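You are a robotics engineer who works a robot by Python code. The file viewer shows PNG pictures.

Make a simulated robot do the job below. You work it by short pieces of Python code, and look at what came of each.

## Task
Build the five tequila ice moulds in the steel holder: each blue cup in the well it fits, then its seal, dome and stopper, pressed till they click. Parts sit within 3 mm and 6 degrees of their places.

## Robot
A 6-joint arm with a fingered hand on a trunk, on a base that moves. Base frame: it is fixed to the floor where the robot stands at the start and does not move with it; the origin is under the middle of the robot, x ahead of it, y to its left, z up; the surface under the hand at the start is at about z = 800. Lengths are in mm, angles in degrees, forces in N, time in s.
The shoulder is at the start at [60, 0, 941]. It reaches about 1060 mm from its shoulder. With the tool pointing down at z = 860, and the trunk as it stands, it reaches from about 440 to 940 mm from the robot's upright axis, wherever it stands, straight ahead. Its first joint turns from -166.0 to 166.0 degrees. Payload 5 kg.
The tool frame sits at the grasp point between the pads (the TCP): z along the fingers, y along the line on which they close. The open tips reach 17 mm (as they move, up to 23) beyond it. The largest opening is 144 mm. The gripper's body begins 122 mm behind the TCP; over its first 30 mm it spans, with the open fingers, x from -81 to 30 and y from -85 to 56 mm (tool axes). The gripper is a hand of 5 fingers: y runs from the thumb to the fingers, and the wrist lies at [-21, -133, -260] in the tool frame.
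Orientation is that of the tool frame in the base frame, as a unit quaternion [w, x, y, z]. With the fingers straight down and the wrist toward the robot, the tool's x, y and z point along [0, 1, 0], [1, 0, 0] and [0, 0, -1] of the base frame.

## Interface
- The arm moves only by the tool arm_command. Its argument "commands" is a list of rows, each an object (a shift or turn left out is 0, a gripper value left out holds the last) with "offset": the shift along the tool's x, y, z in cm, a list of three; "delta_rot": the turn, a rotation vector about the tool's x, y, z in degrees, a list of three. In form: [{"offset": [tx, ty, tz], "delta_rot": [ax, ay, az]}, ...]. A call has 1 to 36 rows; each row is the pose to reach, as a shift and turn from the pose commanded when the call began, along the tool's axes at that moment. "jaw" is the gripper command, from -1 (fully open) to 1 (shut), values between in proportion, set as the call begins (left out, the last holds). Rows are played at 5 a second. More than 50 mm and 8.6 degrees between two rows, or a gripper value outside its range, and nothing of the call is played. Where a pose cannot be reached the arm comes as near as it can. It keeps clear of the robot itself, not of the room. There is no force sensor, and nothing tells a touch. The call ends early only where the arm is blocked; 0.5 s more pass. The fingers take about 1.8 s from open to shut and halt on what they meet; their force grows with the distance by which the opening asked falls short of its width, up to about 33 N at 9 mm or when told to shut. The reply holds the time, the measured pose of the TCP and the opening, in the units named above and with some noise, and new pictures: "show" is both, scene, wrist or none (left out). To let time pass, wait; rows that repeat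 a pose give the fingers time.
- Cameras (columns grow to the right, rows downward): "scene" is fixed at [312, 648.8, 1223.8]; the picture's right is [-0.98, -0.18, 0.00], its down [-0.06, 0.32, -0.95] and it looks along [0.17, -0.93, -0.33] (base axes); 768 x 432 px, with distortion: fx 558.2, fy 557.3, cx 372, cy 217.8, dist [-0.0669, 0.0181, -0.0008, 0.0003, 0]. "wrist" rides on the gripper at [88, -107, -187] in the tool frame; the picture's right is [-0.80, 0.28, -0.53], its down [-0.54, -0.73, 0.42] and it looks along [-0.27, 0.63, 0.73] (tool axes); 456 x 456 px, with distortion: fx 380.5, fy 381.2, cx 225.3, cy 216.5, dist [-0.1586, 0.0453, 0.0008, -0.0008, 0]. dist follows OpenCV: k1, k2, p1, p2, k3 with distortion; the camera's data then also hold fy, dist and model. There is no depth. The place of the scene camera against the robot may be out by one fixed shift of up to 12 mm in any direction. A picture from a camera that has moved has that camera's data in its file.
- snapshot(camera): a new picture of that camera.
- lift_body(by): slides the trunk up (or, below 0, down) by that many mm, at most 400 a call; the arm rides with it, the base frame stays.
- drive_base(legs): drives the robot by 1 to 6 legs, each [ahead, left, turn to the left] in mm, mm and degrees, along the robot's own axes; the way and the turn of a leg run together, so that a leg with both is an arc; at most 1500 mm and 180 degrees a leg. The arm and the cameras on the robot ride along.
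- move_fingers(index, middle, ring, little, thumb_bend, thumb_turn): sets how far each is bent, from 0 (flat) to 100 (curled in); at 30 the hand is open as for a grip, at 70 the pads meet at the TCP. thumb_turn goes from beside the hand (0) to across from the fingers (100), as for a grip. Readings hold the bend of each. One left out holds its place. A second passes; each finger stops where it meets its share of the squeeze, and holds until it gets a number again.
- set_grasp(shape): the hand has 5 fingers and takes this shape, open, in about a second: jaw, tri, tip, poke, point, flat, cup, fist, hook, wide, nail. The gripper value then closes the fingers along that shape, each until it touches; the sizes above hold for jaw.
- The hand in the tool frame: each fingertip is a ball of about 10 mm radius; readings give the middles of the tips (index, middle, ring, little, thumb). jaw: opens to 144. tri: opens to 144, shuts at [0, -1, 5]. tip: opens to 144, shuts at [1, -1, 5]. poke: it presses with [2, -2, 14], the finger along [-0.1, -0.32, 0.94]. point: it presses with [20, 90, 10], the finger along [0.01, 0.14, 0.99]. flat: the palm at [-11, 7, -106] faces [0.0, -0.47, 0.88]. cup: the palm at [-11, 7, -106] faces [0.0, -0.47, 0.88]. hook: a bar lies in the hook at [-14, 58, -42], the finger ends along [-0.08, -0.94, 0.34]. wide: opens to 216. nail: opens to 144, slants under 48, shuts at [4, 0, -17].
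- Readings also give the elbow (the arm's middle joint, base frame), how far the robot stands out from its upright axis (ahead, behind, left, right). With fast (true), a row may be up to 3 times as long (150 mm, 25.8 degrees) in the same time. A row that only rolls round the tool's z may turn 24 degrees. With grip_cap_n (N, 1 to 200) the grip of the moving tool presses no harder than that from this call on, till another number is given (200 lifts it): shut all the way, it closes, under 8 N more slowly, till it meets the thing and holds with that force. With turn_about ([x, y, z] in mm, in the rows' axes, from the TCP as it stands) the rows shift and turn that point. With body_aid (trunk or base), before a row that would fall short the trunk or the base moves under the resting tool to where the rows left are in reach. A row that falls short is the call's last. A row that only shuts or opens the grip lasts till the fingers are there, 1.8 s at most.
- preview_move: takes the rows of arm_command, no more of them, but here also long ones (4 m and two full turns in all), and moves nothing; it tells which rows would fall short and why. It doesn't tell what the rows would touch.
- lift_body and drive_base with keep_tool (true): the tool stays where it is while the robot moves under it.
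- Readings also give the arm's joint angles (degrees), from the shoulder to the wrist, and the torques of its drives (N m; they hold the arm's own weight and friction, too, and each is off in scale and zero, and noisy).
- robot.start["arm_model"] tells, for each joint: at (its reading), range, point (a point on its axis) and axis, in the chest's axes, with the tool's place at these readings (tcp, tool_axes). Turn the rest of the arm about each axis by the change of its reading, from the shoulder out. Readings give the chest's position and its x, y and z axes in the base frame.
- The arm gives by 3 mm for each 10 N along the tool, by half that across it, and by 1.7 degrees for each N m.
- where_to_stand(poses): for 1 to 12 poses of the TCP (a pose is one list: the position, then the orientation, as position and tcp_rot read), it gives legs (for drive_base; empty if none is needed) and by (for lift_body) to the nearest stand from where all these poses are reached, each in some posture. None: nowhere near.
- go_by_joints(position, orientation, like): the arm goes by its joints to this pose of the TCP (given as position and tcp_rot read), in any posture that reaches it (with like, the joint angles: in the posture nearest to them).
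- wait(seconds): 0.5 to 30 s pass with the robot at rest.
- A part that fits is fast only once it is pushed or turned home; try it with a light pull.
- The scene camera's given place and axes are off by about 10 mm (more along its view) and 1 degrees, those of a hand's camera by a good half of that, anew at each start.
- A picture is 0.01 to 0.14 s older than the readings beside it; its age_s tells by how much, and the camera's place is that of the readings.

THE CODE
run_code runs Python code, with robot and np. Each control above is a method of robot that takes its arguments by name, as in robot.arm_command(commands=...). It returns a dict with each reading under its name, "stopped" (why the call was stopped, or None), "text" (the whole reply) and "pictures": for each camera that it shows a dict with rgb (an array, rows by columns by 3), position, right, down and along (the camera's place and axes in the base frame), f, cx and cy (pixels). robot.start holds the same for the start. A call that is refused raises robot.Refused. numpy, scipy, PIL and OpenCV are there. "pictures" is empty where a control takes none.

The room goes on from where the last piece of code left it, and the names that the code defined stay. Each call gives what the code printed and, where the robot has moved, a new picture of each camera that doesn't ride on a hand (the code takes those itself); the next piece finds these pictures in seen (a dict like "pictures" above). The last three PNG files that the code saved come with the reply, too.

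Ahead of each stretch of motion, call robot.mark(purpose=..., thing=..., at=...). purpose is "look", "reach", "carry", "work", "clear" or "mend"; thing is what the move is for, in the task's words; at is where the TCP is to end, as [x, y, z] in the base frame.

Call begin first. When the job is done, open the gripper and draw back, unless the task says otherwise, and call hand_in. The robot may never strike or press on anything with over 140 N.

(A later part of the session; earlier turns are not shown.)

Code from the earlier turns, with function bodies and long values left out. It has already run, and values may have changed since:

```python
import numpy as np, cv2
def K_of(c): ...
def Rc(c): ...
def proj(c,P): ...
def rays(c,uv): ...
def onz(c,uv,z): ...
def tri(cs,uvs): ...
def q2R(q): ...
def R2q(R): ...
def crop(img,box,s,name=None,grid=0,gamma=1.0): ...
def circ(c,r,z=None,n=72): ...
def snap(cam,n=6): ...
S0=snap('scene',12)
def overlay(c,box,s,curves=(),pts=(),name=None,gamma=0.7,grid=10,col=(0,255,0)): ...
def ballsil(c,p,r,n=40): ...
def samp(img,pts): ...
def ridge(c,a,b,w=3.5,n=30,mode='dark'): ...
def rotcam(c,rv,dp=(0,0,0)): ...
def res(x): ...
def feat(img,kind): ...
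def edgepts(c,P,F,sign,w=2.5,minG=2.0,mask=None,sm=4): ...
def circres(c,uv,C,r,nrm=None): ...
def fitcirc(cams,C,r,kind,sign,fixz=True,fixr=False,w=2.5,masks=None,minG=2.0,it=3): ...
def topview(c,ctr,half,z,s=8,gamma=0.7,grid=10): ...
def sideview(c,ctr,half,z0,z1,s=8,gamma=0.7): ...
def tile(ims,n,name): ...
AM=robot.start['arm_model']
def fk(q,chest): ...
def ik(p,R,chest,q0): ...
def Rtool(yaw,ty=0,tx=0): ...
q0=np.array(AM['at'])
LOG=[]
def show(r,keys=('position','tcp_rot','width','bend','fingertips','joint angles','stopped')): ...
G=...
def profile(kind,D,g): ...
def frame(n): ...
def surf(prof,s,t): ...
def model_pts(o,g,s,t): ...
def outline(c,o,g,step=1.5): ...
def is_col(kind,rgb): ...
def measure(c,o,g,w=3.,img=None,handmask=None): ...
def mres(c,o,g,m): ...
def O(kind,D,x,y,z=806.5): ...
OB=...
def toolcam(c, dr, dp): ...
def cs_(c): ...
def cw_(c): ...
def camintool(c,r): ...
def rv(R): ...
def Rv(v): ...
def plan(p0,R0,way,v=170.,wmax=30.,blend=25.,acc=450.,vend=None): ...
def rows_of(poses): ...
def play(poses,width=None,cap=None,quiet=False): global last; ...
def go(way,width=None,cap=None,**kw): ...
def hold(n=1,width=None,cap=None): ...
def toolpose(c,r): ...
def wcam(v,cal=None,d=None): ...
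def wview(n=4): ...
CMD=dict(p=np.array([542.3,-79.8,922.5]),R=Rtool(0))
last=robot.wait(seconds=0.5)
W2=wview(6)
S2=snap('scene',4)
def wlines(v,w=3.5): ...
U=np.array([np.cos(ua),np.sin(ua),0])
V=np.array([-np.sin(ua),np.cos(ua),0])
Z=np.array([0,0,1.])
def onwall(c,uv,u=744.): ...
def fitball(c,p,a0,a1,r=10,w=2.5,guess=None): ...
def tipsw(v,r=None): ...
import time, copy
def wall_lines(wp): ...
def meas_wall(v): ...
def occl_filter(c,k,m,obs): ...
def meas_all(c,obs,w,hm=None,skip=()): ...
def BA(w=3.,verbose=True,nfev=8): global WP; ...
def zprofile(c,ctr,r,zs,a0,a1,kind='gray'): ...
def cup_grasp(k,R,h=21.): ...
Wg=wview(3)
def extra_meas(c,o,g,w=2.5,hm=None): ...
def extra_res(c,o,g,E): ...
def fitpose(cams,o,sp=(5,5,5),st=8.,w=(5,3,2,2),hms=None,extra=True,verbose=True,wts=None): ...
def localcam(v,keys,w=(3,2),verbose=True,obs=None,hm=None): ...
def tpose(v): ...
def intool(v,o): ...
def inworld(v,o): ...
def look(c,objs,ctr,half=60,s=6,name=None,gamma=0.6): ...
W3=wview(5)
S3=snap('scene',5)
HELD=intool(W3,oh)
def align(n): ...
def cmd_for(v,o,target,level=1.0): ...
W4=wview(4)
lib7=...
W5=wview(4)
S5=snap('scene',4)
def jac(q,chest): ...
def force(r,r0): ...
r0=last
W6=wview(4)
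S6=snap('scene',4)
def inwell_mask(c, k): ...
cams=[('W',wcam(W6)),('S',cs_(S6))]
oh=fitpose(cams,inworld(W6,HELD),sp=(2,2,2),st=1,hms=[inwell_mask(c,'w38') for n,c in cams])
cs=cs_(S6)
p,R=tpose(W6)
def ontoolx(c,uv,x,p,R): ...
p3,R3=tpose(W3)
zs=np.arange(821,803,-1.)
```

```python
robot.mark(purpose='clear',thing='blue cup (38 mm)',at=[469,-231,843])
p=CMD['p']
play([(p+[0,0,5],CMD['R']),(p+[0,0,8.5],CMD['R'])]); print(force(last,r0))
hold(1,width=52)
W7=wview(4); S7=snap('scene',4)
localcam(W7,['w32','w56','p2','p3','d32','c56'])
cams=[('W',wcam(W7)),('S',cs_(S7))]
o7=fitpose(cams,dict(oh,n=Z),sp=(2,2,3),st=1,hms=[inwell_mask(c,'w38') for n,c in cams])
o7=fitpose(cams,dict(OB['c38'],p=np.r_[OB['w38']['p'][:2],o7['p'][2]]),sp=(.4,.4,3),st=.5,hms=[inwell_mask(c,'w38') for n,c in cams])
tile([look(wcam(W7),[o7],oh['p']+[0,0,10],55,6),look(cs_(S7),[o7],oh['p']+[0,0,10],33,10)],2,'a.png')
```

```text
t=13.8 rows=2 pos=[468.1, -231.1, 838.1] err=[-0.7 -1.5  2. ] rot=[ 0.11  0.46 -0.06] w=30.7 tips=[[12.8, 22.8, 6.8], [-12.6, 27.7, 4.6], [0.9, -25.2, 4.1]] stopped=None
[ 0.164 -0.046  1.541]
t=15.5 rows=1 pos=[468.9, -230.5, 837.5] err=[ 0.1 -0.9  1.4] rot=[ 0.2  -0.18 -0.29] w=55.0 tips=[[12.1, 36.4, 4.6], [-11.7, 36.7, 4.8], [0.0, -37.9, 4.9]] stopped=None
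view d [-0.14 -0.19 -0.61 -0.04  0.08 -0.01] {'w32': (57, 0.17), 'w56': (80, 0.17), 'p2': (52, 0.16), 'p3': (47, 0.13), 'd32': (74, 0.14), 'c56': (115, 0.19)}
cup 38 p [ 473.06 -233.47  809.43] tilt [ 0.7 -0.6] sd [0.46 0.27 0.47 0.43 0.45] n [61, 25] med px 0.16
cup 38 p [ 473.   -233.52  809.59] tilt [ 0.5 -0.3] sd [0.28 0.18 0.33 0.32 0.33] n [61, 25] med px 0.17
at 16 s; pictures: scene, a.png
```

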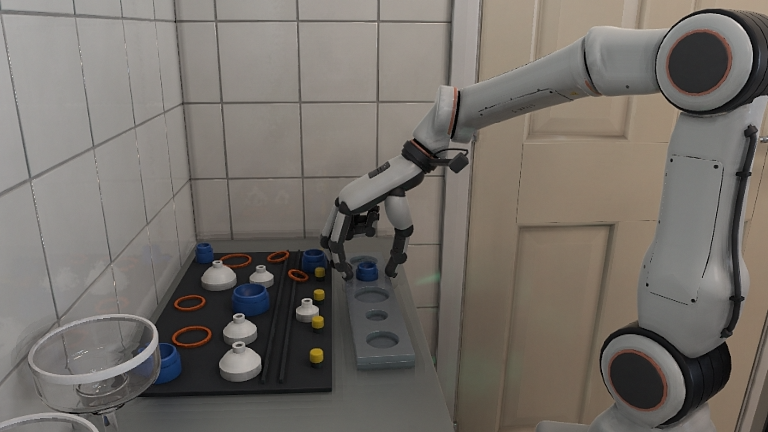

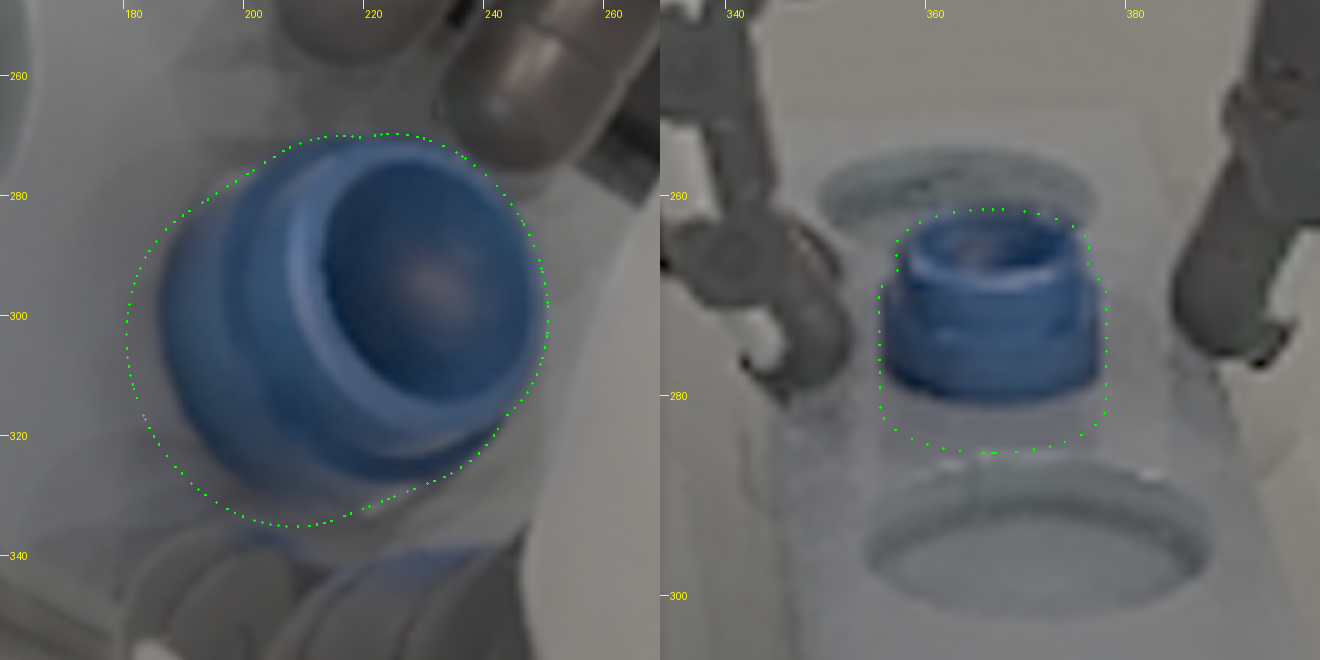

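```python
def tcp_now(v): return tpose(v)[0]
robot.mark(purpose='work',thing='press the blue cup (38 mm) home',at=[471,-233,842])
Rn=Rtool(15.5)
want=o7['p']+[0,0,27.3]-Rn@np.array([-0.5,1.5,5.3])
off=tcp_now(W7)-CMD['p']; print(want,off)
go([(want-off,Rn)],v=60)
hold(1,width=0,cap=18); r0=last
W8=wview(3); localcam(W8,['w32','w56','p2','p3','d32','c56'],verbose=False)
p=CMD['p']
play([(p+[0,0,-3],Rn),(p+[0,0,-6],Rn),(p+[0,0,-8],Rn)]); print(force(last,r0))
W9=wview(4); S9=snap('scene',4); localcam(W9,['w32','w56','p2','p3','d32','c56'],verbose=False)
print(tcp_now(W8),tcp_now(W9))
cams=[('W',wcam(W9)),('S',cs_(S9))]
o9=fitpose(cams,o7,sp=(.4,.4,3),st=.5,hms=[inwell_mask(c,'w38') for n,c in cams])
tile([look(wcam(W9),[o9],oh['p']+[0,0,10],55,6),look(cs_(S9),[o9],oh['p']+[0,0,10],33,10)],2,'a.png')
```

```text
[ 471.423 -233.439  842.189] [-0.041 -0.975  0.368]
t=16.3 rows=2 pos=[470.2, -231.4, 842.9] err=[-1.3  1.1  1.1] rot=[ 0.18 -0.14 -0.13] w=51.5 tips=[[12.0, 35.6, 6.7], [-12.0, 36.0, 5.6], [0.0, -37.9, 4.5]] stopped=None
t=18.0 rows=1 pos=[470.7, -231.0, 843.4] err=[-0.8  1.5  1.6] rot=[ 0.11 -0.23 -0.23] w=27.3 tips=[[11.1, 18.7, 5.8], [-11.8, 22.3, 4.5], [0.3, -25.2, 4.0]] stopped=None
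t=19.0 rows=3 pos=[470.4, -231.1, 842.5] err=[-1.1  1.4  8.7] rot=[ 0.16 -0.55 -0.23] w=27.0 tips=[[12.2, 17.8, 5.3], [-12.2, 21.2, 4.8], [-0.1, -27.4, 4.4]] stopped=None
[ 0.408  0.778 15.324]
[ 471.337 -232.048  843.048] [ 471.801 -232.435  842.162]
cup 38 p [ 472.52 -234.42  808.64] tilt [ 0.2 -0.9] sd [0.31 0.22 0.4  0.34 0.37] n [44, 18] med px 0.2
at 19 s; pictures: scene, a.png
```

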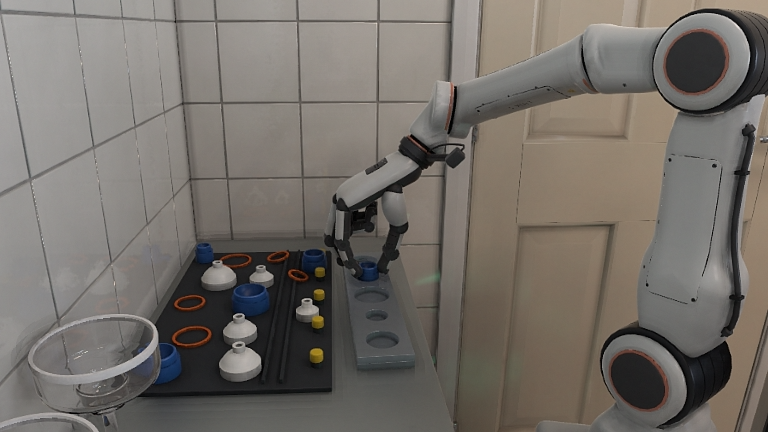

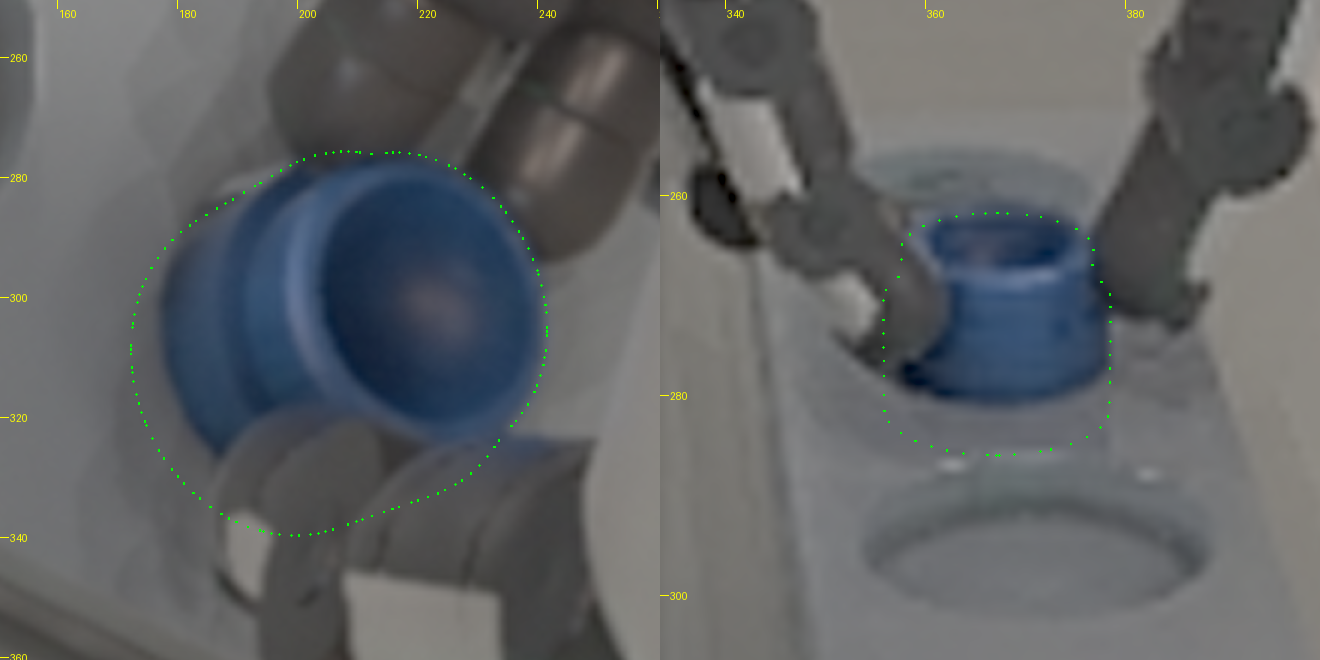

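```python
robot.mark(purpose='work',thing='light pull on the blue cup (38 mm)',at=[471,-232,846])
p=CMD['p']
play([(p+[0,0,6],Rn),(p+[0,0,10],Rn),(p+[0,0,12],Rn)],width=0,cap=3); print(force(last,r0))
W10=wview(4); S10=snap('scene',4); localcam(W10,['w32','w56','p2','p3','d32','c56'],verbose=False)
print(tcp_now(W10))
cams=[('W',wcam(W10)),('S',cs_(S10))]
o10=fitpose(cams,dict(o7,p=o7['p']+[0,0,1]),sp=(.4,.4,4),st=.5,hms=[inwell_mask(c,'w38') for n,c in cams])
tile([look(wcam(W10),[o10],oh['p']+[0,0,10],55,6),look(cs_(S10),[o10],oh['p']+[0,0,10],33,10)],2,'a.png')
```

```text
t=20.1 rows=3 pos=[471.0, -232.3, 845.8] err=[-0.5  0.2 -0. ] rot=[ 0.07  0.09 -0.23] w=25.7 tips=[[13.5, 18.8, 6.5], [-11.7, 21.2, 4.6], [0.0, -25.3, 3.9]] stopped=None
[-3.086 -0.385 -1.109]
[ 471.981 -232.867  846.158]
cup 38 p [ 472.91 -234.61  811.07] tilt [ 1.1 -1.3] sd [0.31 0.22 0.42 0.39 0.4 ] n [41, 16] med px 0.3
at 20 s; pictures: scene, a.png
```

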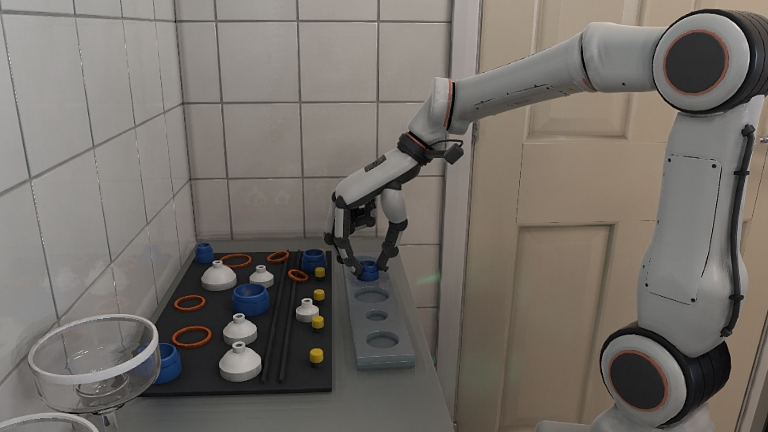

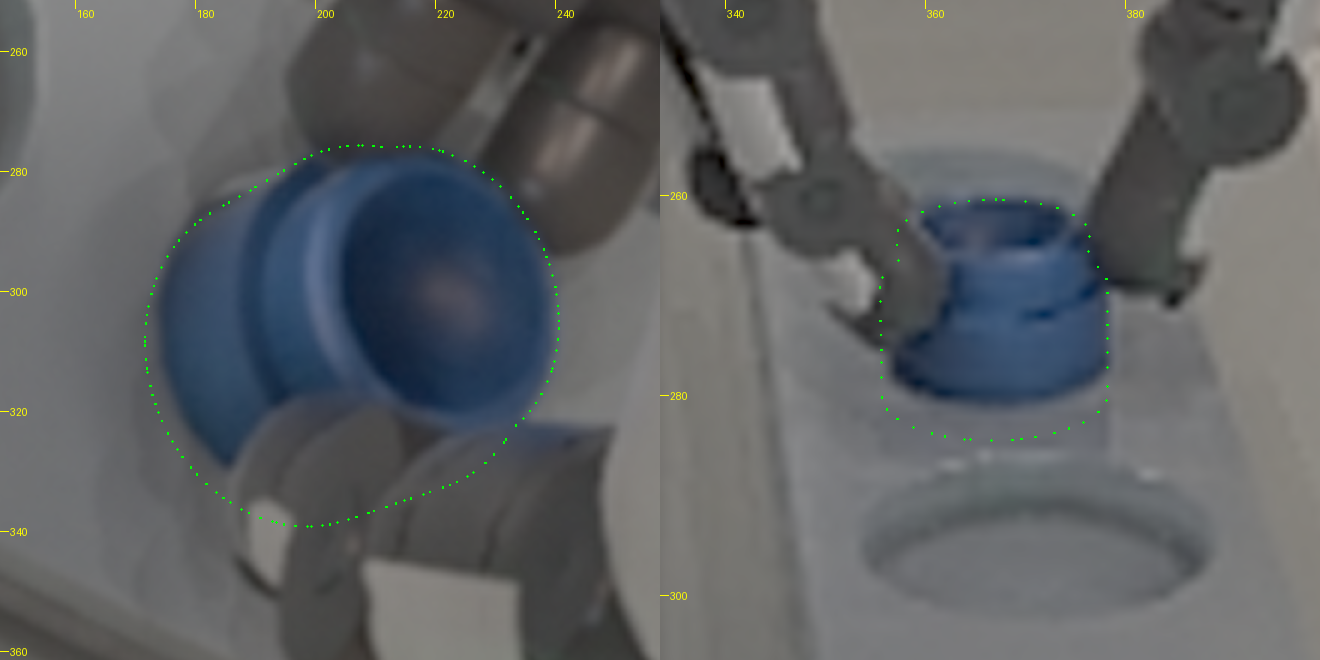

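```python
robot.mark(purpose='work',thing='press the blue cup (38 mm) home again',at=[471,-232,842])
p=CMD['p'].copy()
play([(p+[0,0,z],Rn) for z in (3,5,2,-3,-8,-13,-17,-17)],width=0,cap=30); print(force(last,r0))
W11=wview(4); S11=snap('scene',4); localcam(W11,['w32','w56','p2','p3','d32','c56'],verbose=False); print(tcp_now(W11))
cams=[('W',wcam(W11)),('S',cs_(S11))]
o11=fitpose(cams,o7,sp=(.4,.4,4),st=.5,hms=[inwell_mask(c,'w38') for n,c in cams])
robot.mark(purpose='work',thing='light pull on the blue cup (38 mm)',at=[471,-232,846])
play([(p+[0,0,z],Rn) for z in (-10,-5,-2,-1,0)],width=0,cap=3); print(force(last,r0))
W12=wview(4); S12=snap('scene',4); localcam(W12,['w32','w56','p2','p3','d32','c56'],verbose=False); print(tcp_now(W12))
cams=[('W',wcam(W12)),('S',cs_(S12))]
o12=fitpose(cams,dict(o7,p=o7['p']+[0,0,1]),sp=(.4,.4,4),st=.5,hms=[inwell_mask(c,'w38') for n,c in cams])
tile([crop(S['rgb'],(345,250,390,290),10,None,10,0.6) for S in (S7,S11,S12)],3,'a.png')
```

```text
t=22.2 rows=8 pos=[471.6, -231.4, 843.0] err=[ 0.1  1.1 14.2] rot=[-0.03 -0.99 -0.23] w=24.4 tips=[[12.9, 16.2, 5.2], [-11.2, 21.3, 4.1], [1.4, -25.3, 3.9]] stopped=None
[-1.659  3.562 25.972]
[ 472.219 -231.855  842.349]
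cup 38 p [ 472.67 -234.36  808.43] tilt [ 0.4 -1. ] sd [0.33 0.24 0.43 0.37 0.38] n [34, 14] med px 0.26
t=23.7 rows=5 pos=[471.7, -231.4, 845.6] err=[ 0.2  1.1 -0.2] rot=[ 0.16  0.02 -0.23] w=22.0 tips=[[13.1, 17.4, 6.0], [-12.5, 20.7, 5.7], [1.4, -25.3, 3.9]] stopped=None
[-2.63   0.379 -0.853]
[ 471.941 -233.171  845.656]
cup 38 p [ 472.56 -234.99  809.88] tilt [ 0.5 -1.3] sd [0.31 0.23 0.43 0.45 0.43] n [39, 17] med px 0.33
at 24 s; pictures: scene, a.png
```

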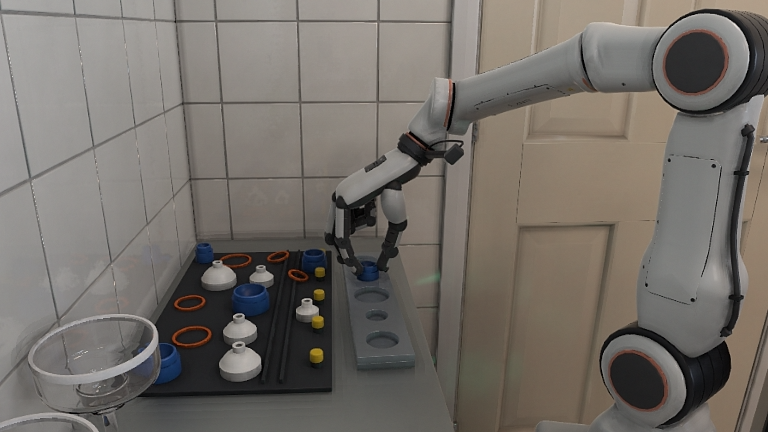

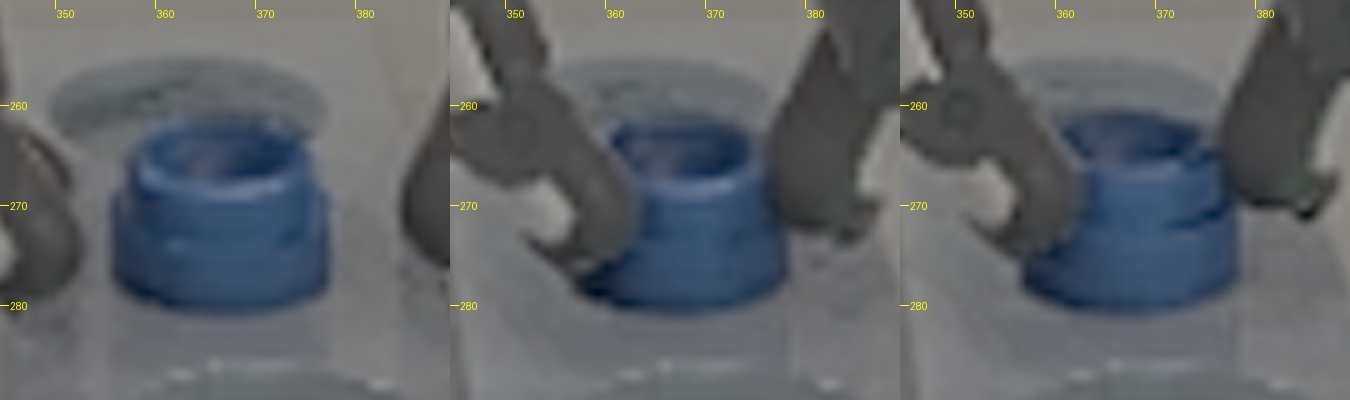

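```python
CS=cs_(S0)
def seal0(D,c,n):
    n=np.array(n,float); n/=np.linalg.norm(n); return dict(kind='seal',D=D,p=np.array(c)-n*G['cord'],n=n)
p,e=tri([CS,wcam(W2)],[(297.6,274.6),(372,400)]); print(p,e); s32=seal0(32,p,Z-0.3*U)
p,e=tri([CS,wcam(W2)],[(277.7,256),(423.5,393)]); print(p,e); s38=seal0(38,p,Z+0.3*U)
s32=fitpose([('S',CS),('W',wcam(W2)),('W',wcam(Wg))],s32,st=15,w=(3,3,2,2)); s38=fitpose([('S',CS),('W',wcam(W2)),('W',wcam(Wg))],s38,st=15,w=(3,3,2,2))
for s in (s32,s38): print(s['p']+s['n']*G['cord'],s['n']@U,s['n']@V,np.degrees(np.arccos(s['n'][2])),(s['p']@U).round(1))
tile([look(CS,[s32,s38],(s32['p']+s38['p'])/2,30,10),look(wcam(W2),[s32,s38],(s32['p']+s38['p'])/2,50,6),look(wcam(Wg),[s32,s38],(s32['p']+s38['p'])/2,50,6)],3,'a.png')
tile([crop(S0['rgb'],(250,360,295,392),14,None,5,0.45),crop(W2['rgb'],(85,190,145,245),9,None,5,0.45),crop(Wg['rgb'],(110,165,180,230),8,None,5,0.45)],3,'b.png')
```

```text
[ 592.801 -221.404  816.013] [0.3056976113007303, 0.5372222799608736]
[ 656.88  -300.445  813.17 ] [0.4592655951352965, 0.7554953689136542]
seal 32 p [ 594.06 -222.98  813.39] tilt [-20.6  -4.5] sd [0.27 0.36 0.3  0.43 0.32] n [129, 160, 151] med px 0.12
seal 38 p [ 657.65 -302.6   810.76] tilt [11.1  3.2] sd [0.61 0.79 0.57 0.37 0.34] n [126, 155, 0] med px 0.09
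[ 593.335 -223.138  815.407] -0.3453171901646828 0.012333687157039436 20.214602944393764 520.5
[ 658.057 -302.486  812.866] 0.19838236007692217 0.006207378084972605 11.448055516870385 562.4
at 24 s; pictures: a.png, b.png
```

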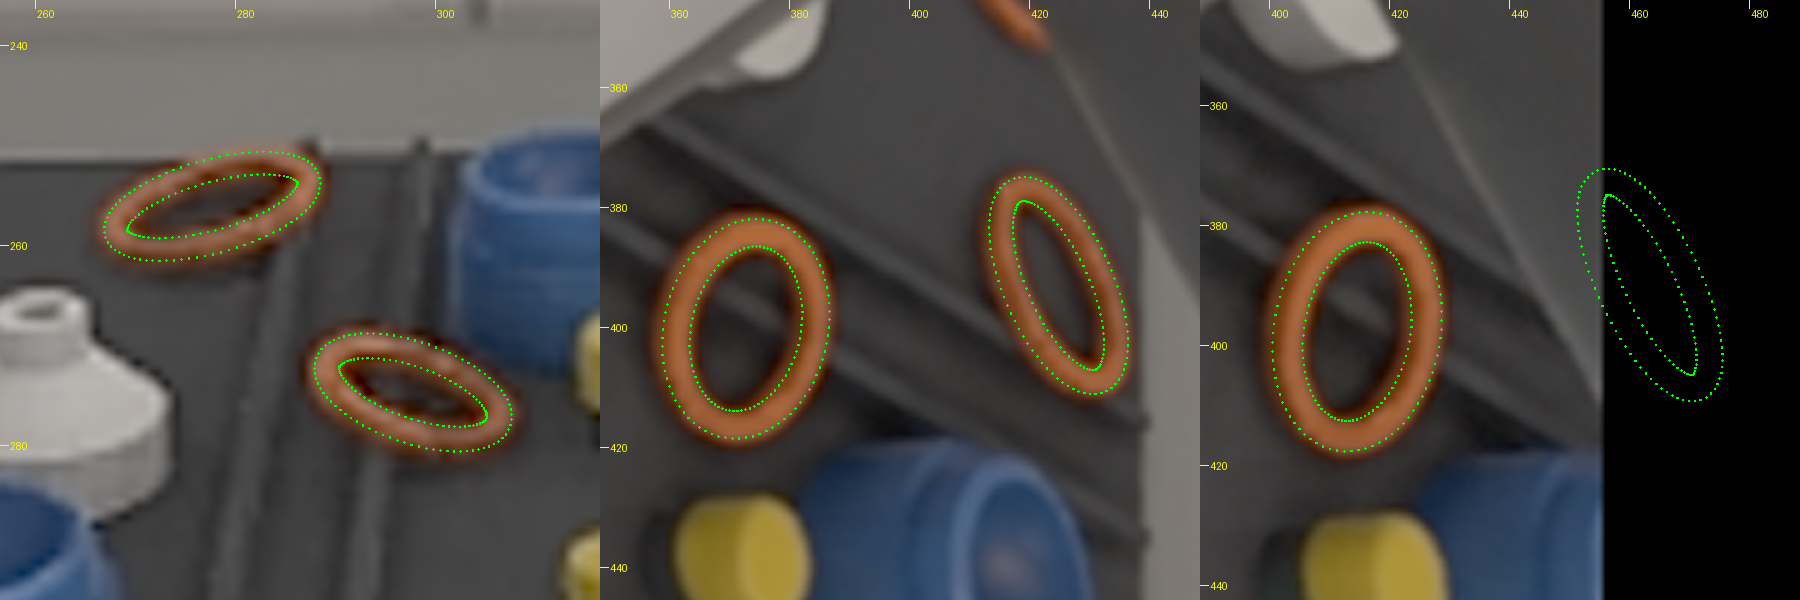

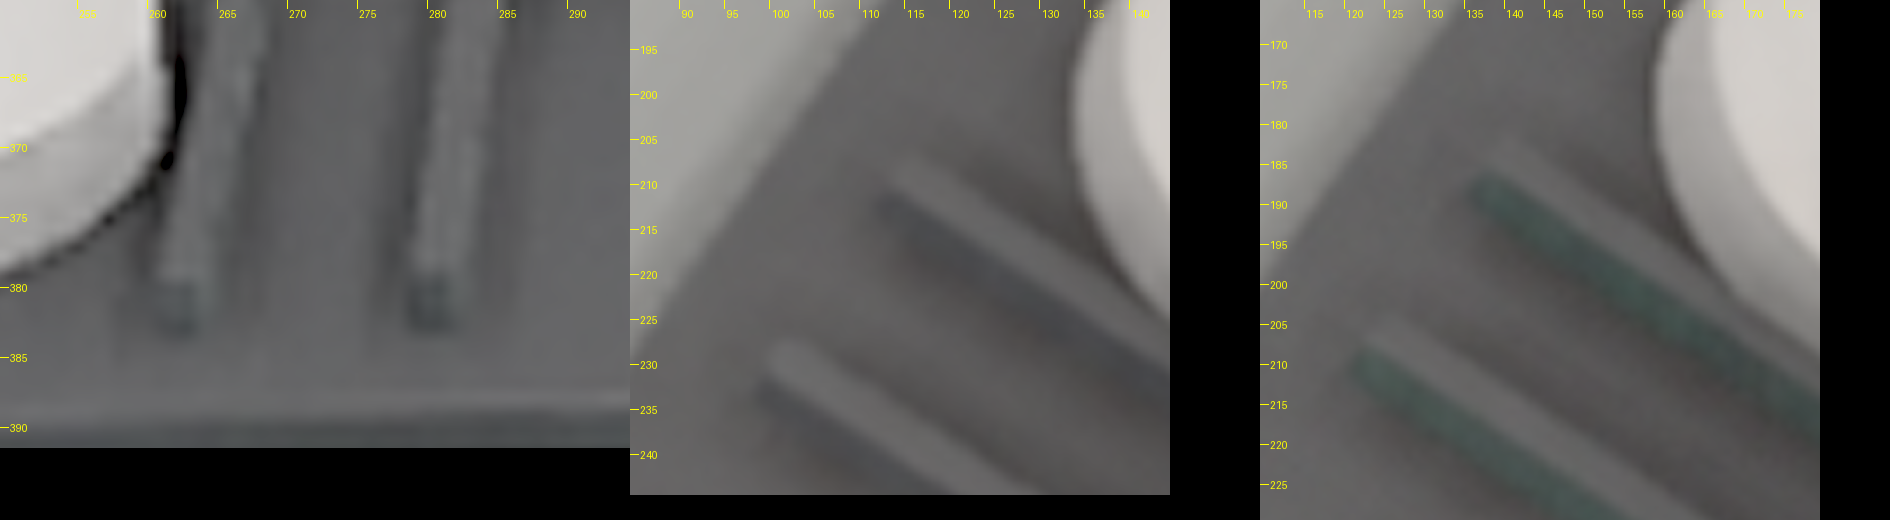

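```python
OB0=copy.deepcopy(OB)
OB['s32']=dict(kind='seal',D=32,p=s32['p'],n=s32['n']); OB['s38']=dict(kind='seal',D=38,p=s38['p'],n=s38['n'])
ZW=809.3
def seat(D): OB['c%d'%D]=dict(kind='cup',D=D,p=np.r_[OB['w%d'%D]['p'][:2],ZW]); SEATED.add(D)
SEATED=set(); seat(38); GONE=set()
def refs(ex=()):
    out=[]
    for k,o in OB.items():
        if k in ex or k in GONE: continue
        if o['kind'] in('well','cup') and o['D'] in SEATED: continue
        if k in('s32','s38'): continue
        out.append(k)
    return out
def view(ex=(),n=4,scene=True):
    v=wview(n); localcam(v,refs(ex),verbose=False); v['S']=snap('scene',n) if scene else None
    print('view d',v['d'].round(2),'tcp',tcp_now(v).round(1),'track',(tcp_now(v)-CMD['p']).round(1)); return v
def cams_of(v): return [('W',wcam(v))]+([('S',cs_(v['S']))] if v.get('S') else [])
def pics(v,objs,ctr,name='a.png',hw=55):
    tile([look(wcam(v),objs,ctr,hw,660/(2*hw)),look(cs_(v['S']),objs,ctr,33,10)],2,name)
Rn=Rtool(15.5)
pg=cup_grasp('c44',Rn,22.); print(pg)
robot.mark(purpose='clear',thing='blue cup (38 mm)',at=[471,-232,872])
p=CMD['p'].copy()
play([(p+[0,0,-2.5],Rn)]*3+plan(p+[0,0,-2.5],Rn,[(p+[0,0,22],Rn)],v=120),width=66,cap=18)
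robot.mark(purpose='reach',thing='blue cup (44 mm)',at=pg.round().tolist())
go([(np.r_[(CMD['p'][:2]*3+pg[:2])/4,876],Rn),(pg+[0,0,40],Rn),(pg,Rn)],blend=28)
v=view(ex=['c44']); o=fitpose(cams_of(v),OB['c44'],sp=(2,2,.3),st=.3); print(intool(v,o)['p'])
pics(v,[o],o['p']+[0,0,15])
```

```text
[ 577.599 -276.573  834.127]
t=25.4 rows=6 pos=[471.8, -232.0, 867.2] err=[ 0.3  0.5 -0.6] rot=[ 0.14  0.18 -0.23] w=65.5 tips=[[11.8, 43.8, 5.9], [-12.0, 43.4, 6.6], [-0.6, -45.0, 4.2]] stopped=None
t=27.9 rows=7 pos=[578.4, -278.7, 836.4] err=[ 0.8 -2.1  2.3] rot=[ 0.14  0.18 -0.23] w=65.4 tips=[[11.8, 43.8, 5.9], [-12.0, 43.4, 6.6], [-0.3, -45.3, 4.9]] stopped=None
view d [-0.13 -0.17 -0.44 -0.03 -0.07 -0.06] tcp [ 577.9 -278.9  836. ] track [ 0.3 -2.3  1.9]
cup 44 p [ 579.17 -276.08  807.36] tilt [ 0. -0.] sd [0.14 0.09 0.2  0.21 0.2 ] n [135, 39] med px 0.14
[ 2.305  1.955 28.661]
at 28 s; pictures: scene, a.png
```

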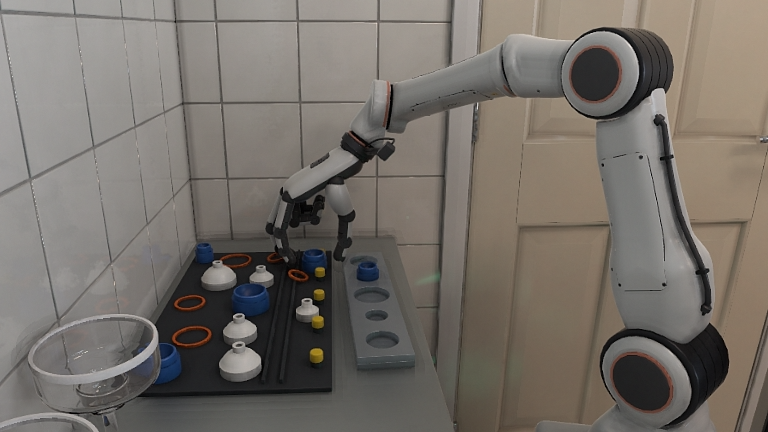

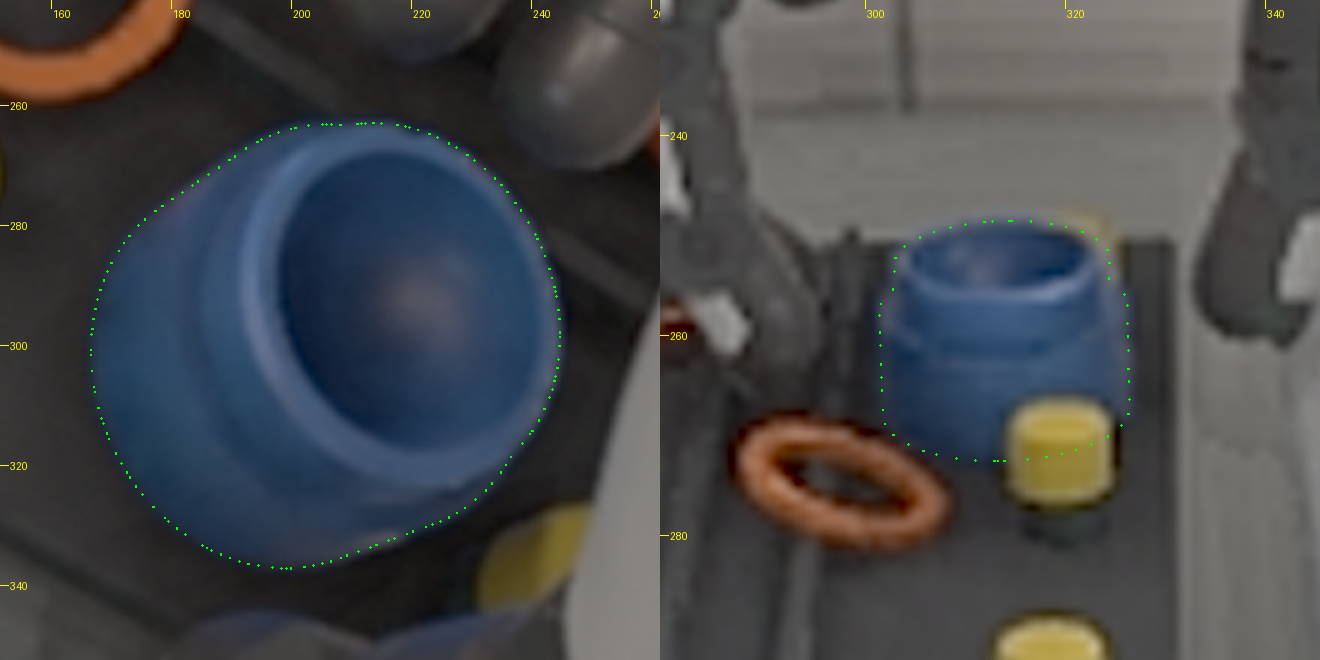

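```python
qp=np.array(AM['at'],float)
for t,p,R,r in LOG:
    ch=np.array(r['chest position']); qm=np.array(r['joint angles'])
    qc,_=ik(p,R,ch,qm); pf,Rf,_=fk(qm,ch)
    print(t,'dq',(qc-qp)[[0,1,3,4,5,6]].round(1),'err',(qm-qc)[[0,1,3,4,5,6]].round(2),'fk-read',(pf-r['position']).round(1),'ch',ch,'e',(np.array(r['position'])-p).round(1)); qp=qc
```

```text
4.2 dq [ -4.4  -3.2   9.   10.4  -2.6 -16. ] err [ 0.12 -0.29  0.2  -0.13  0.03 -0.03] fk-read [-0.7  0.7 -0.2] ch [ -0.7   0.4 840.7] e [-0.8 -1.8  0.5]
6.1 dq [-0.2  1.3  5.3  4.9 -7.3 -1.6] err [-0.07 -0.32  0.41 -0.19  0.    0.45] fk-read [-2.4 -0.2 -0.3] ch [ -0.7   0.4 840.7] e [-0.3  1.  -1. ]
8.0 dq [-0. -0. -0. -0.  0.  0.] err [-0.17 -0.31  0.32 -0.28 -0.01  0.54] fk-read [-2.2  0.  -0.2] ch [ -0.7   0.4 840.6] e [ 0.   1.2 -0.5]
10.5 dq [ 33.4  10.2 -12.7   5.3  23.2 -41.1] err [ 0.4  -0.32  0.14 -0.23  0.51 -0.11] fk-read [-1.8  0.4 -0.4] ch [ -0.7  -0.1 840.7] e [-1.7 -0.9  1.6]
11.3 dq [ 0.3 -0.1  2.   2.6 -2.  -1.7] err [ 0.42 -0.21  0.06  0.04  0.51 -0.22] fk-read [-1.8  0.9  0.5] ch [ -0.7  -0.1 840.7] e [-0.5 -1.3  1. ]
12.2 dq [ 0.1  0.2  0.9  0.8 -1.  -0.7] err [ 0.31 -0.32  0.13  0.03  0.4  -0.06] fk-read [-2.2  1.3 -0. ] ch [ -0.7  -0.1 840.7] e [ 0.2 -1.   1.8]
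13.2 dq [ 0.2  0.2  1.1  1.  -1.1 -0.8] err [-0.16 -0.06 -1.26 -1.72  1.3   1.55] fk-read [-0.   1.  -2.6] ch [  0.3  -0.4 840.4] e [-0.5 -1.8 10.3]
13.8 dq [-0.  -0.3 -0.8 -0.8  1.   0.5] err [ 0.06  0.01 -0.44 -0.73  0.6   0.61] fk-read [-0.5  0.9  0.2] ch [  0.   -0.2 841.3] e [-0.7 -1.5  2. ]
15.5 dq [ 0.  -0.   0.1  0.  -0.  -0. ] err [ 0.33 -0.08  0.01  0.25  0.23 -0.25] fk-read [-0.9 -0.1 -0.3] ch [  0.2  -0.2 841.6] e [ 0.1 -0.9  1.4]
16.3 dq [-0.5  0.8 -2.  -2.2  1.1  1.8] err [ 0.18 -0.25  0.17  0.21  0.2  -0.13] fk-read [ 0.3 -0.3  0.1] ch [  0.2  -0.3 841.6] e [-1.3  1.1  1.1]
18.0 dq [ 0.  0. -0.  0. -0. -0.] err [ 0.27 -0.36  0.27  0.41  0.21 -0.21] fk-read [-0.4 -0.5  0.1] ch [  0.2  -0.2 841.7] e [-0.8  1.5  1.6]
19.0 dq [-0.   0.4  0.7  0.8 -1.1 -0.5] err [ 0.29 -0.68 -0.26  0.08  0.82 -0.03] fk-read [ 0.7 -0.7 -0.6] ch [ -0.3   0.1 841.8] e [-1.1  1.4  8.7]
20.1 dq [ 0.  -0.6 -1.1 -1.2  1.7  0.7] err [-0.03 -0.09 -0.02 -0.08  0.05  0.24] fk-read [0.3 0.2 0.8] ch [  0.3  -0.3 841.6] e [-0.5  0.2 -0. ]
22.2 dq [-0.   1.   1.3  1.7 -2.2 -1. ] err [ 0.41 -1.25 -0.27  0.16  0.98 -0.09] fk-read [-0.8 -0.4 -1.2] ch [ -1.3   0.9 840.9] e [ 0.1  1.1 14.2]
23.7 dq [ 0.1 -0.9 -1.4 -1.7  2.3  0.9] err [-0.01 -0.11 -0.01  0.01  0.01  0.24] fk-read [-0.1 -0.8  1.3] ch [  0.6   0.2 841.7] e [ 0.2  1.1 -0.2]
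25.4 dq [-0.  -0.7 -2.4 -2.1  3.   1.2] err [ 0.   -0.12  0.01 -0.05  0.1   0.31] fk-read [-0.7  0.2  1.5] ch [  0.5   0.2 841.7] e [ 0.3  0.5 -0.6]
27.9 dq [ -4.9  18.1 -16.    1.7  -5.6   4.7] err [ 0.17 -0.06 -0.44 -0.33  0.57  0.24] fk-read [-1.4  0.8  1.5] ch [  0.8  -0.  841.8] e [ 0.8 -2.1  2.3]
at 28 s; pictures: none, as the robot has not moved
```

```python
p=CMD['p']+[-0.3,2.0,-1.8]
play([(p,Rn)]*1,width=66-0)  if False else None
play([(p,Rn)]*6,width=0,cap=18)
v=view(ex=['c44']); o=fitpose(cams_of(v),OB['c44'],sp=(2,2,.5),st=1.); HELD=intool(v,o); print(HELD['p'],HELD['n'])
def carry_cup(D,R,lift=48,hover=10,over=24,via=()):
    global v,oh,HELD
    GONE.add('c%d'%D); w=OB['w%d'%D]
    tgt=w['p']+[0,0,hover]-R@HELD['p']
    robot.mark(purpose='carry',thing=f'blue cup ({D} mm) to its well',at=(tgt-[0,0,hover+8]).round().tolist())
    go([(CMD['p']+[0,0,lift],None)]+list(via)+[(tgt+[0,0,over],R),(tgt,R)],blend=24)
    v=view(); oh=fitpose(cams_of(v),inworld(v,HELD),sp=(2,2,2),st=3); HELD=intool(v,oh); print(HELD['p'],'to go',(w['p']-oh['p']).round(2)); pics(v,[oh,w],oh['p']+[0,0,10])
assert last['width']>30
carry_cup(44,Rn,lift=46,over=26)
```

```text
t=29.6 rows=6 pos=[576.7, -275.2, 834.4] err=[-0.6 -0.6  2.1] rot=[ 0.14  0.18 -0.23] w=35.9 tips=[[11.7, 26.9, 5.2], [-12.0, 25.9, 5.1], [-0.5, -31.7, 3.5]] stopped=None
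view d [ 0.85 -0.57  0.04 -0.02 -0.04 -0.04] tcp [ 577.7 -276.1  834.3] track [ 0.4 -1.5  1.9]
cup 44 p [ 578.24 -275.48  807.26] tilt [-0.4 -0.2] sd [0.2  0.11 0.26 0.31 0.28] n [111, 36] med px 0.17
[ 0.384  0.696 27.004] [ 0.001 -0.008 -1.   ]
t=32.7 rows=13 pos=[443.2, -79.0, 881.7] err=[ 29.7 -43.6  26. ] rot=[ 0.14  0.18 -0.23] w=35.2 tips=[[11.7, 26.9, 5.2], [-12.5, 25.8, 4.6], [-0.5, -31.7, 3.5]] stopped=None
time_s: 32.7
position: [443.2, -79.0, 881.7]
tcp_rot: [-0.002, 0.607, 0.795, 0.0]
width: 35.2
shape: tri
bend: [60.0, 61.0, 100.0, 100.0, 59.0, 100.0]
fingertips: [[11.7, 26.9, 5.2], [-12.5, 25.8, 4.6], [-35.9, -5.6, -93.2], [-51.8, -7.3, -99.7], [-0.5, -31.7, 3.5]]
joint angles: [27.2, -25.5, 0.0, 125.8, 12.5, 64.1, -72.0]
joint torques: [-0.8, -9.66, 0.09, -17.86, 1.59, -0.7, 0.2]
elbow: [-43.4, 51.8, 1176.2]
out of reach, approached as far as the arm can: row 10 (row 10: the arm would meet the robot's body; short by 8.0 mm and 0.0 degrees)
joints allow a turn about the tool's z of: [0.0, -80.0]
trunk travel left (down, up): [-250.0, 340.0]
robot x, y, heading: [-1.3, 1.6, 0.1]
stands out: [528.0, 319.0, 319.0, 319.0]
chest position: [0.3, 0.6, 841.8]
chest axes: [[1.0, 0.0, -0.0002], [0.0, 1.0, -0.0002], [0.0002, 0.0002, 1.0]]
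view d [-0.12 -0.18  0.31 -0.02 -0.09  0.04] tcp [443.3 -79.1 881.9] track [ 29.8 -43.7  26.2]
cup 44 p [444.16 -78.67 854.66] tilt [-1.3  0.8] sd [0.22 0.11 0.29 0.32 0.3 ] n [108, 48] med px 0.19
[ 0.103  0.964 27.224] to go [-30.08  43.82 -36.  ]
at 33 s; pictures: scene, a.png
```

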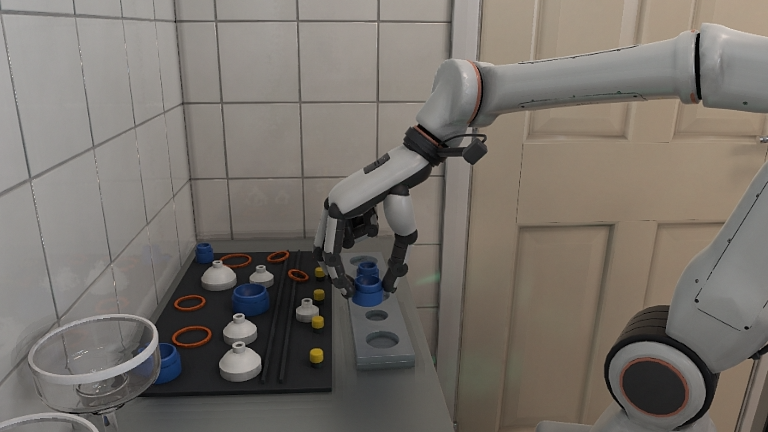

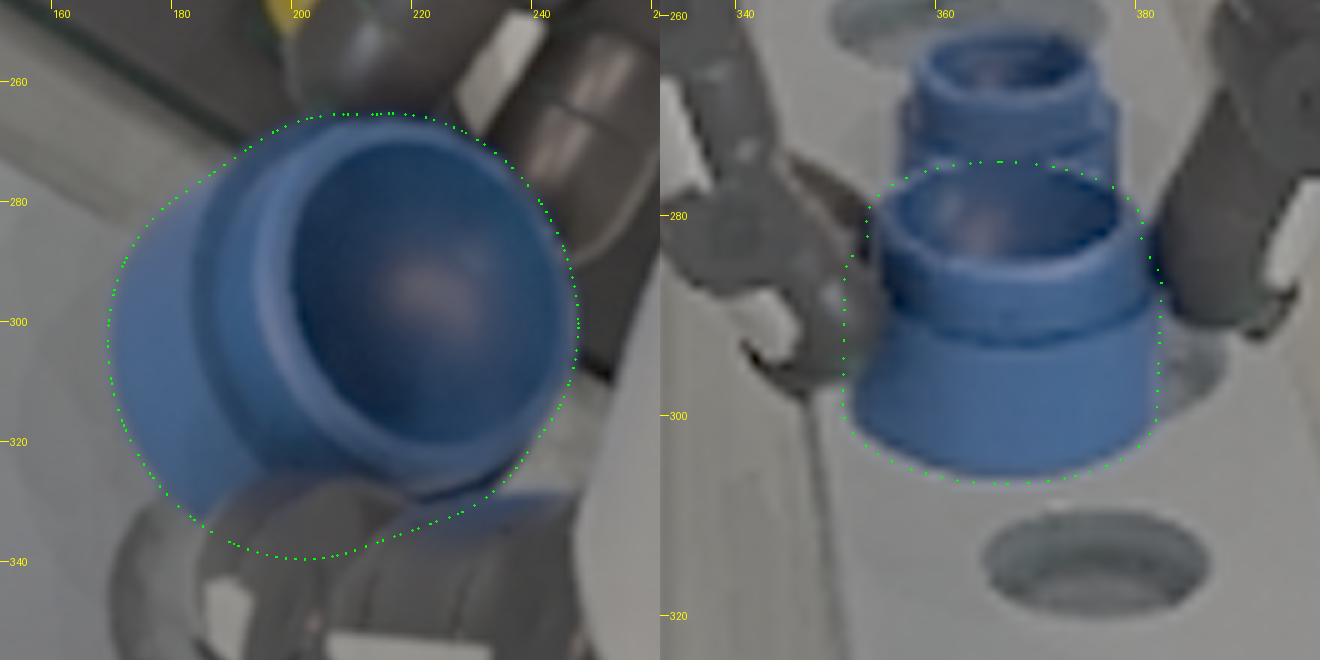

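```python
CMD['p']=tcp_now(v)-[0,0,0.3]; CMD['R']=Rn
def prev(poses):
    r=robot.preview_move(commands=rows_of(poses)); return r['text']
w=OB['w44']['p']
for yaw in (15.5,-20,-45,-74,45):
    print(yaw,prev([(w+[0,0,62],Rtool(yaw)),(w+[0,0,15],Rtool(yaw))]))
def P7(p,R): return [float(a) for a in p]+[float(a) for a in R2q(R)]
poses=[P7(w+[0,0,15],Rn),P7(w+[0,0,110],Rn),P7(OB['w32']['p']+[0,0,15],Rtool(-50,12)),P7(OB['w32']['p']+[0,0,100],Rn),P7([793,-270,830],Rtool(-50,12)),P7([681,83,830],Rtool(-10)),P7([734,-275,820],Rn),P7([658,-302,820],Rtool(-75))]
print(robot.where_to_stand(poses=poses)['text'])
print(robot.where_to_stand(poses=poses[:2])['text'])
```

```text
15.5 would fall short: row 1, 2 (row 1: the arm would meet the robot's body; short by 52.0 mm and 0.0 degrees; no clear posture reaches the last pose from here; it does with the base 0.0 mm ahead and 100.0 to the left; it does with the tool turned by [-4.0, 14.0, 0.0] degrees about the base axes; with body_aid the robot looks for a place from which the rows are in reach)
fingertips at the last pose, as now bent (base frame): [[437.0, -15.0, 827.0], [442.0, -39.0, 828.0], [418.0, -70.0, 926.0], [421.0, -86.0, 933.0], [384.0, -42.0, 829.0]]
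-20 would fall short: row 1, 2 (row 1: the arm would meet the robot's body; short by 53.0 mm and 35.0 degrees; no clear posture reaches the last pose from here; it does with the base -71.0 mm ahead and 71.0 to the left; it does with the tool turned by [5.0, 14.0, 0.0] degrees about the base axes; with body_aid the robot looks for a place from which the rows are in reach)
fingertips at the last pose, as now bent (base frame): [[443.0, -32.0, 827.0], [434.0, -55.0, 828.0], [396.0, -66.0, 926.0], [389.0, -80.0, 933.0], [385.0, -23.0, 829.0]]
-45 would fall short: row 1, 2 (row 1: the arm would meet the robot's body; short by 53.0 mm and 61.0 degrees; no clear posture reaches the last pose from here; it does with the base -71.0 mm ahead and 71.0 to the left; it does with the tool turned by [11.0, 11.0, 0.0] degrees about the base axes; with body_aid the robot looks for a place from which the rows are in reach)
fingertips at the last pose, as now bent (base frame): [[441.0, -44.0, 827.0], [423.0, -61.0, 828.0], [384.0, -55.0, 926.0], [372.0, -66.0, 933.0], [392.0, -12.0, 829.0]]
-74 would fall short: row 1, 2 (row 1: the arm would meet the robot's body; short by 53.0 mm and 89.0 degrees; another posture of the arm reaches the last pose; with body_aid the robot looks for a place from which the rows are in reach)
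fingertips at the last pose, as now bent (base frame): [[433.0, -57.0, 827.0], [408.0, -62.0, 828.0], [377.0, -38.0, 926.0], [362.0, -41.0, 933.0], [405.0, -4.0, 829.0]]
45 every row is in reach
fingertips at the last pose, as now bent (base frame): [[424.0, -6.0, 827.0], [441.0, -25.0, 828.0], [435.0, -64.0, 926.0], [446.0, -76.0, 933.0], [392.0, -56.0, 829.0]]
legs: [[0.0, -225.0, 0.0]]
by: 100.0
legs: [[-75.0, 0.0, 0.0]]
by: 0.0
at 33 s; pictures: scene
```

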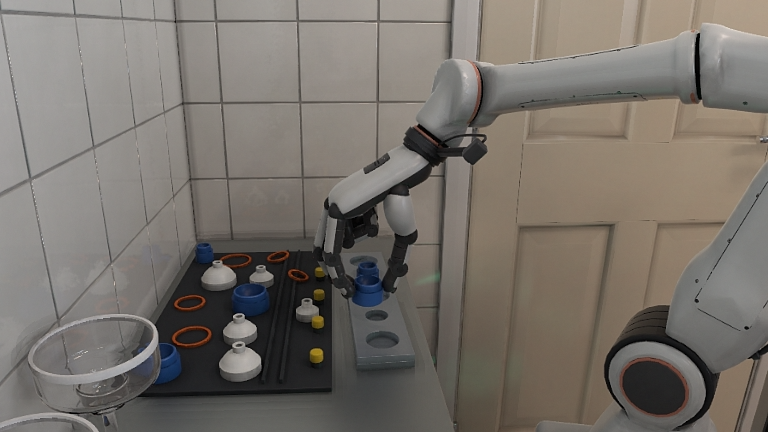

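```python
p2,R2=tpose(W2); c=cs_(S2)
for nm,uv,xx in [('idx MCP',(266,226),18),('idx MCP out',(259,222),18),('idx PIP',(257.5,276),20),('idx PIP out',(248.5,274),14),('idx DIP',(264,301),20),('mid PIP out',(238.5,268),-10),('mid MCP out',(257,218),-6),('back',(280,193),0),('thumb out',(361,250),5),('thumb IP out',(359,286),3),('cam',(410,165),88),('cam low',(406,178),88),('cam back',(420,163),95)]:
    print(nm,ontoolx(c,[uv],xx,p2,R2)[0].round(0))
p,R=tpose(v); c=cs_(v['S'])
print(ontoolx(c,[(313.5,255)],-10,p,R)[0].round(0))
T={'w44lo':(OB['w44']['p']+[0,0,15],15.5,0,0),'w44hi':(OB['w44']['p']+[0,0,100],15.5,0,0),'w44y-20':(OB['w44']['p']+[0,0,60],-20,0,0),'w32tilt':(OB['w32']['p']+[0,0,60],-10,0,12),'w32tilt2':(OB['w32']['p']+[0,0,60],-45,12,0),'c32':([793,-270,834],-45,12,0),'c32hi':([793,-270,890],-45,12,0),'c32b':([793,-270,834],14,0,15),'s56':([734,-275,822],15,0,0),'s56hi':([734,-275,880],15,0,0),'s38':([658,-302,825],-75,0,0),'s44':([735,-99,825],-30,0,0),'d56':([722,-181,850],15,0,0)}
for ch in ([-80,0,841.8],[-80,-40,841.8],[-70,0,880]):
    print(ch)
    for k,(p,yaw,ty,tx) in T.items():
        q,e=ik(np.array(p,float),Rtool(yaw,ty,tx),np.array(ch,float),q0); print('  ',k,q.round(0),round(e,1))
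print(Rtool(-45,12,0)[:,2]@U, Rtool(14,0,15)[:,2]@U)
```

```text
idx MCP [[  18.   45. -113.]]
idx MCP out [[  18.   53. -119.]]
idx PIP [[ 20.  59. -47.]]
idx PIP out [[ 14.  71. -48.]]
idx DIP [[ 20.  53. -12.]]
mid PIP out [[-10.  87. -46.]]
mid MCP out [[  -6.   58. -116.]]
back [[  -0.   27. -150.]]
thumb out [[  5. -73. -73.]]
thumb IP out [[  3. -70. -21.]]
cam [[  88. -121. -204.]]
cam low [[  88. -117. -189.]]
cam back [[  95. -130. -208.]]
[[-10.  75. -39.]]
[-80, 0, 841.8]
   w44lo [ 16. -19.   0. 128.  15.  49. -61.] 0.0
   w44hi [ 16. -21.   0. 117.   7.  62. -58.] 0.0
   w44y-20 [  2. -24.   0. 125. -29.  51.  13.] 0.0
   w32tilt [ 16. -10.   0. 110. -14.  64. -25.] 0.0
   w32tilt2 [ 11. -22.   0. 125. -30.  48.  35.] 0.0
   c32 [ 19.  49.   0.  40. -25.  61.  16.] 0.0
   c32hi [ 19.  55.   0.  22. -29.  76.  10.] 0.0
   c32b [ 22.  65.   0.  12. -14.  91. -62.] 68.9
   s56 [ 28.  52.   0.  36.   5.  77. -70.] 0.0
   s56hi [ 28.  61.   0.  12.  -4.  94. -70.] 2.9
   s38 [ 16.  35.   0.  63. -56.  76.  48.] 0.0
   s44 [  5.  32.   0.  68. -35.  55.  21.] 0.0
   d56 [ 21.  38.   0.  55.   6.  68. -62.] 0.0
[-80, -40, 841.8]
   w44lo [  9. -20.   0. 129.  11.  46. -51.] 0.0
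   w44hi [  9. -22.   0. 118.   3.  60. -48.] 0.0
   w44y-20 [ -6. -24.   0. 125. -36.  54.  22.] 0.0
   w32tilt [ 10. -11.   0. 111. -17.  64. -18.] 0.0
   w32tilt2 [  4. -23.   0. 126. -37.  51.  44.] 0.0
   c32 [ 16.  46.   0.  46. -27.  59.  22.] 0.0
   c32hi [ 16.  48.   0.  34. -29.  71.  16.] 0.0
   c32b [ 19.  64.   0.  12. -16.  93. -60.] 59.4
   s56 [ 25.  46.   0.  46.   6.  71. -67.] 0.0
   s56hi [ 25.  49.   0.  32.   0.  83. -66.] 0.0
   s38 [ 13.  33.   0.  66. -58.  78.  51.] 0.0
   s44 [  1.  32.   0.  69. -38.  56.  25.] 0.0
   d56 [ 18.  36.   0.  60.   6.  64. -58.] 0.0
[-70, 0, 880]
   w44lo [ 17. -18.   0. 133.  21.  43. -64.] 0.0
   w44hi [ 17. -22.   0. 123.  10.  57. -59.] 0.0
   w44y-20 [  2. -25.   0. 131. -29.  46.  16.] 0.0
   w32tilt [ 17. -10.   0. 116. -12.  58. -24.] 0.0
   w32tilt2 [ 11. -22.   0. 131. -30.  42.  39.] 0.0
   c32 [ 19.  46.   0.  51. -23.  53.  20.] 0.0
   c32hi [ 19.  47.   0.  42. -25.  62.  16.] 0.0
   c32b [ 22.  67.   0.  12. -14.  91. -63.] 54.2
   s56 [ 28.  49.   0.  47.  10.  69. -71.] 0.0
   s56hi [ 28.  50.   0.  37.   4.  79. -70.] 0.0
   s38 [ 16.  34.   0.  70. -56.  70.  54.] 0.0
   s44 [  5.  31.   0.  75. -35.  49.  25.] 0.0
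   d56 [ 21.  37.   0.  63.  10.  61. -64.] 0.0
0.17879186321147478 -0.2588152568118166
at 33 s; pictures: none, as the robot has not moved
```

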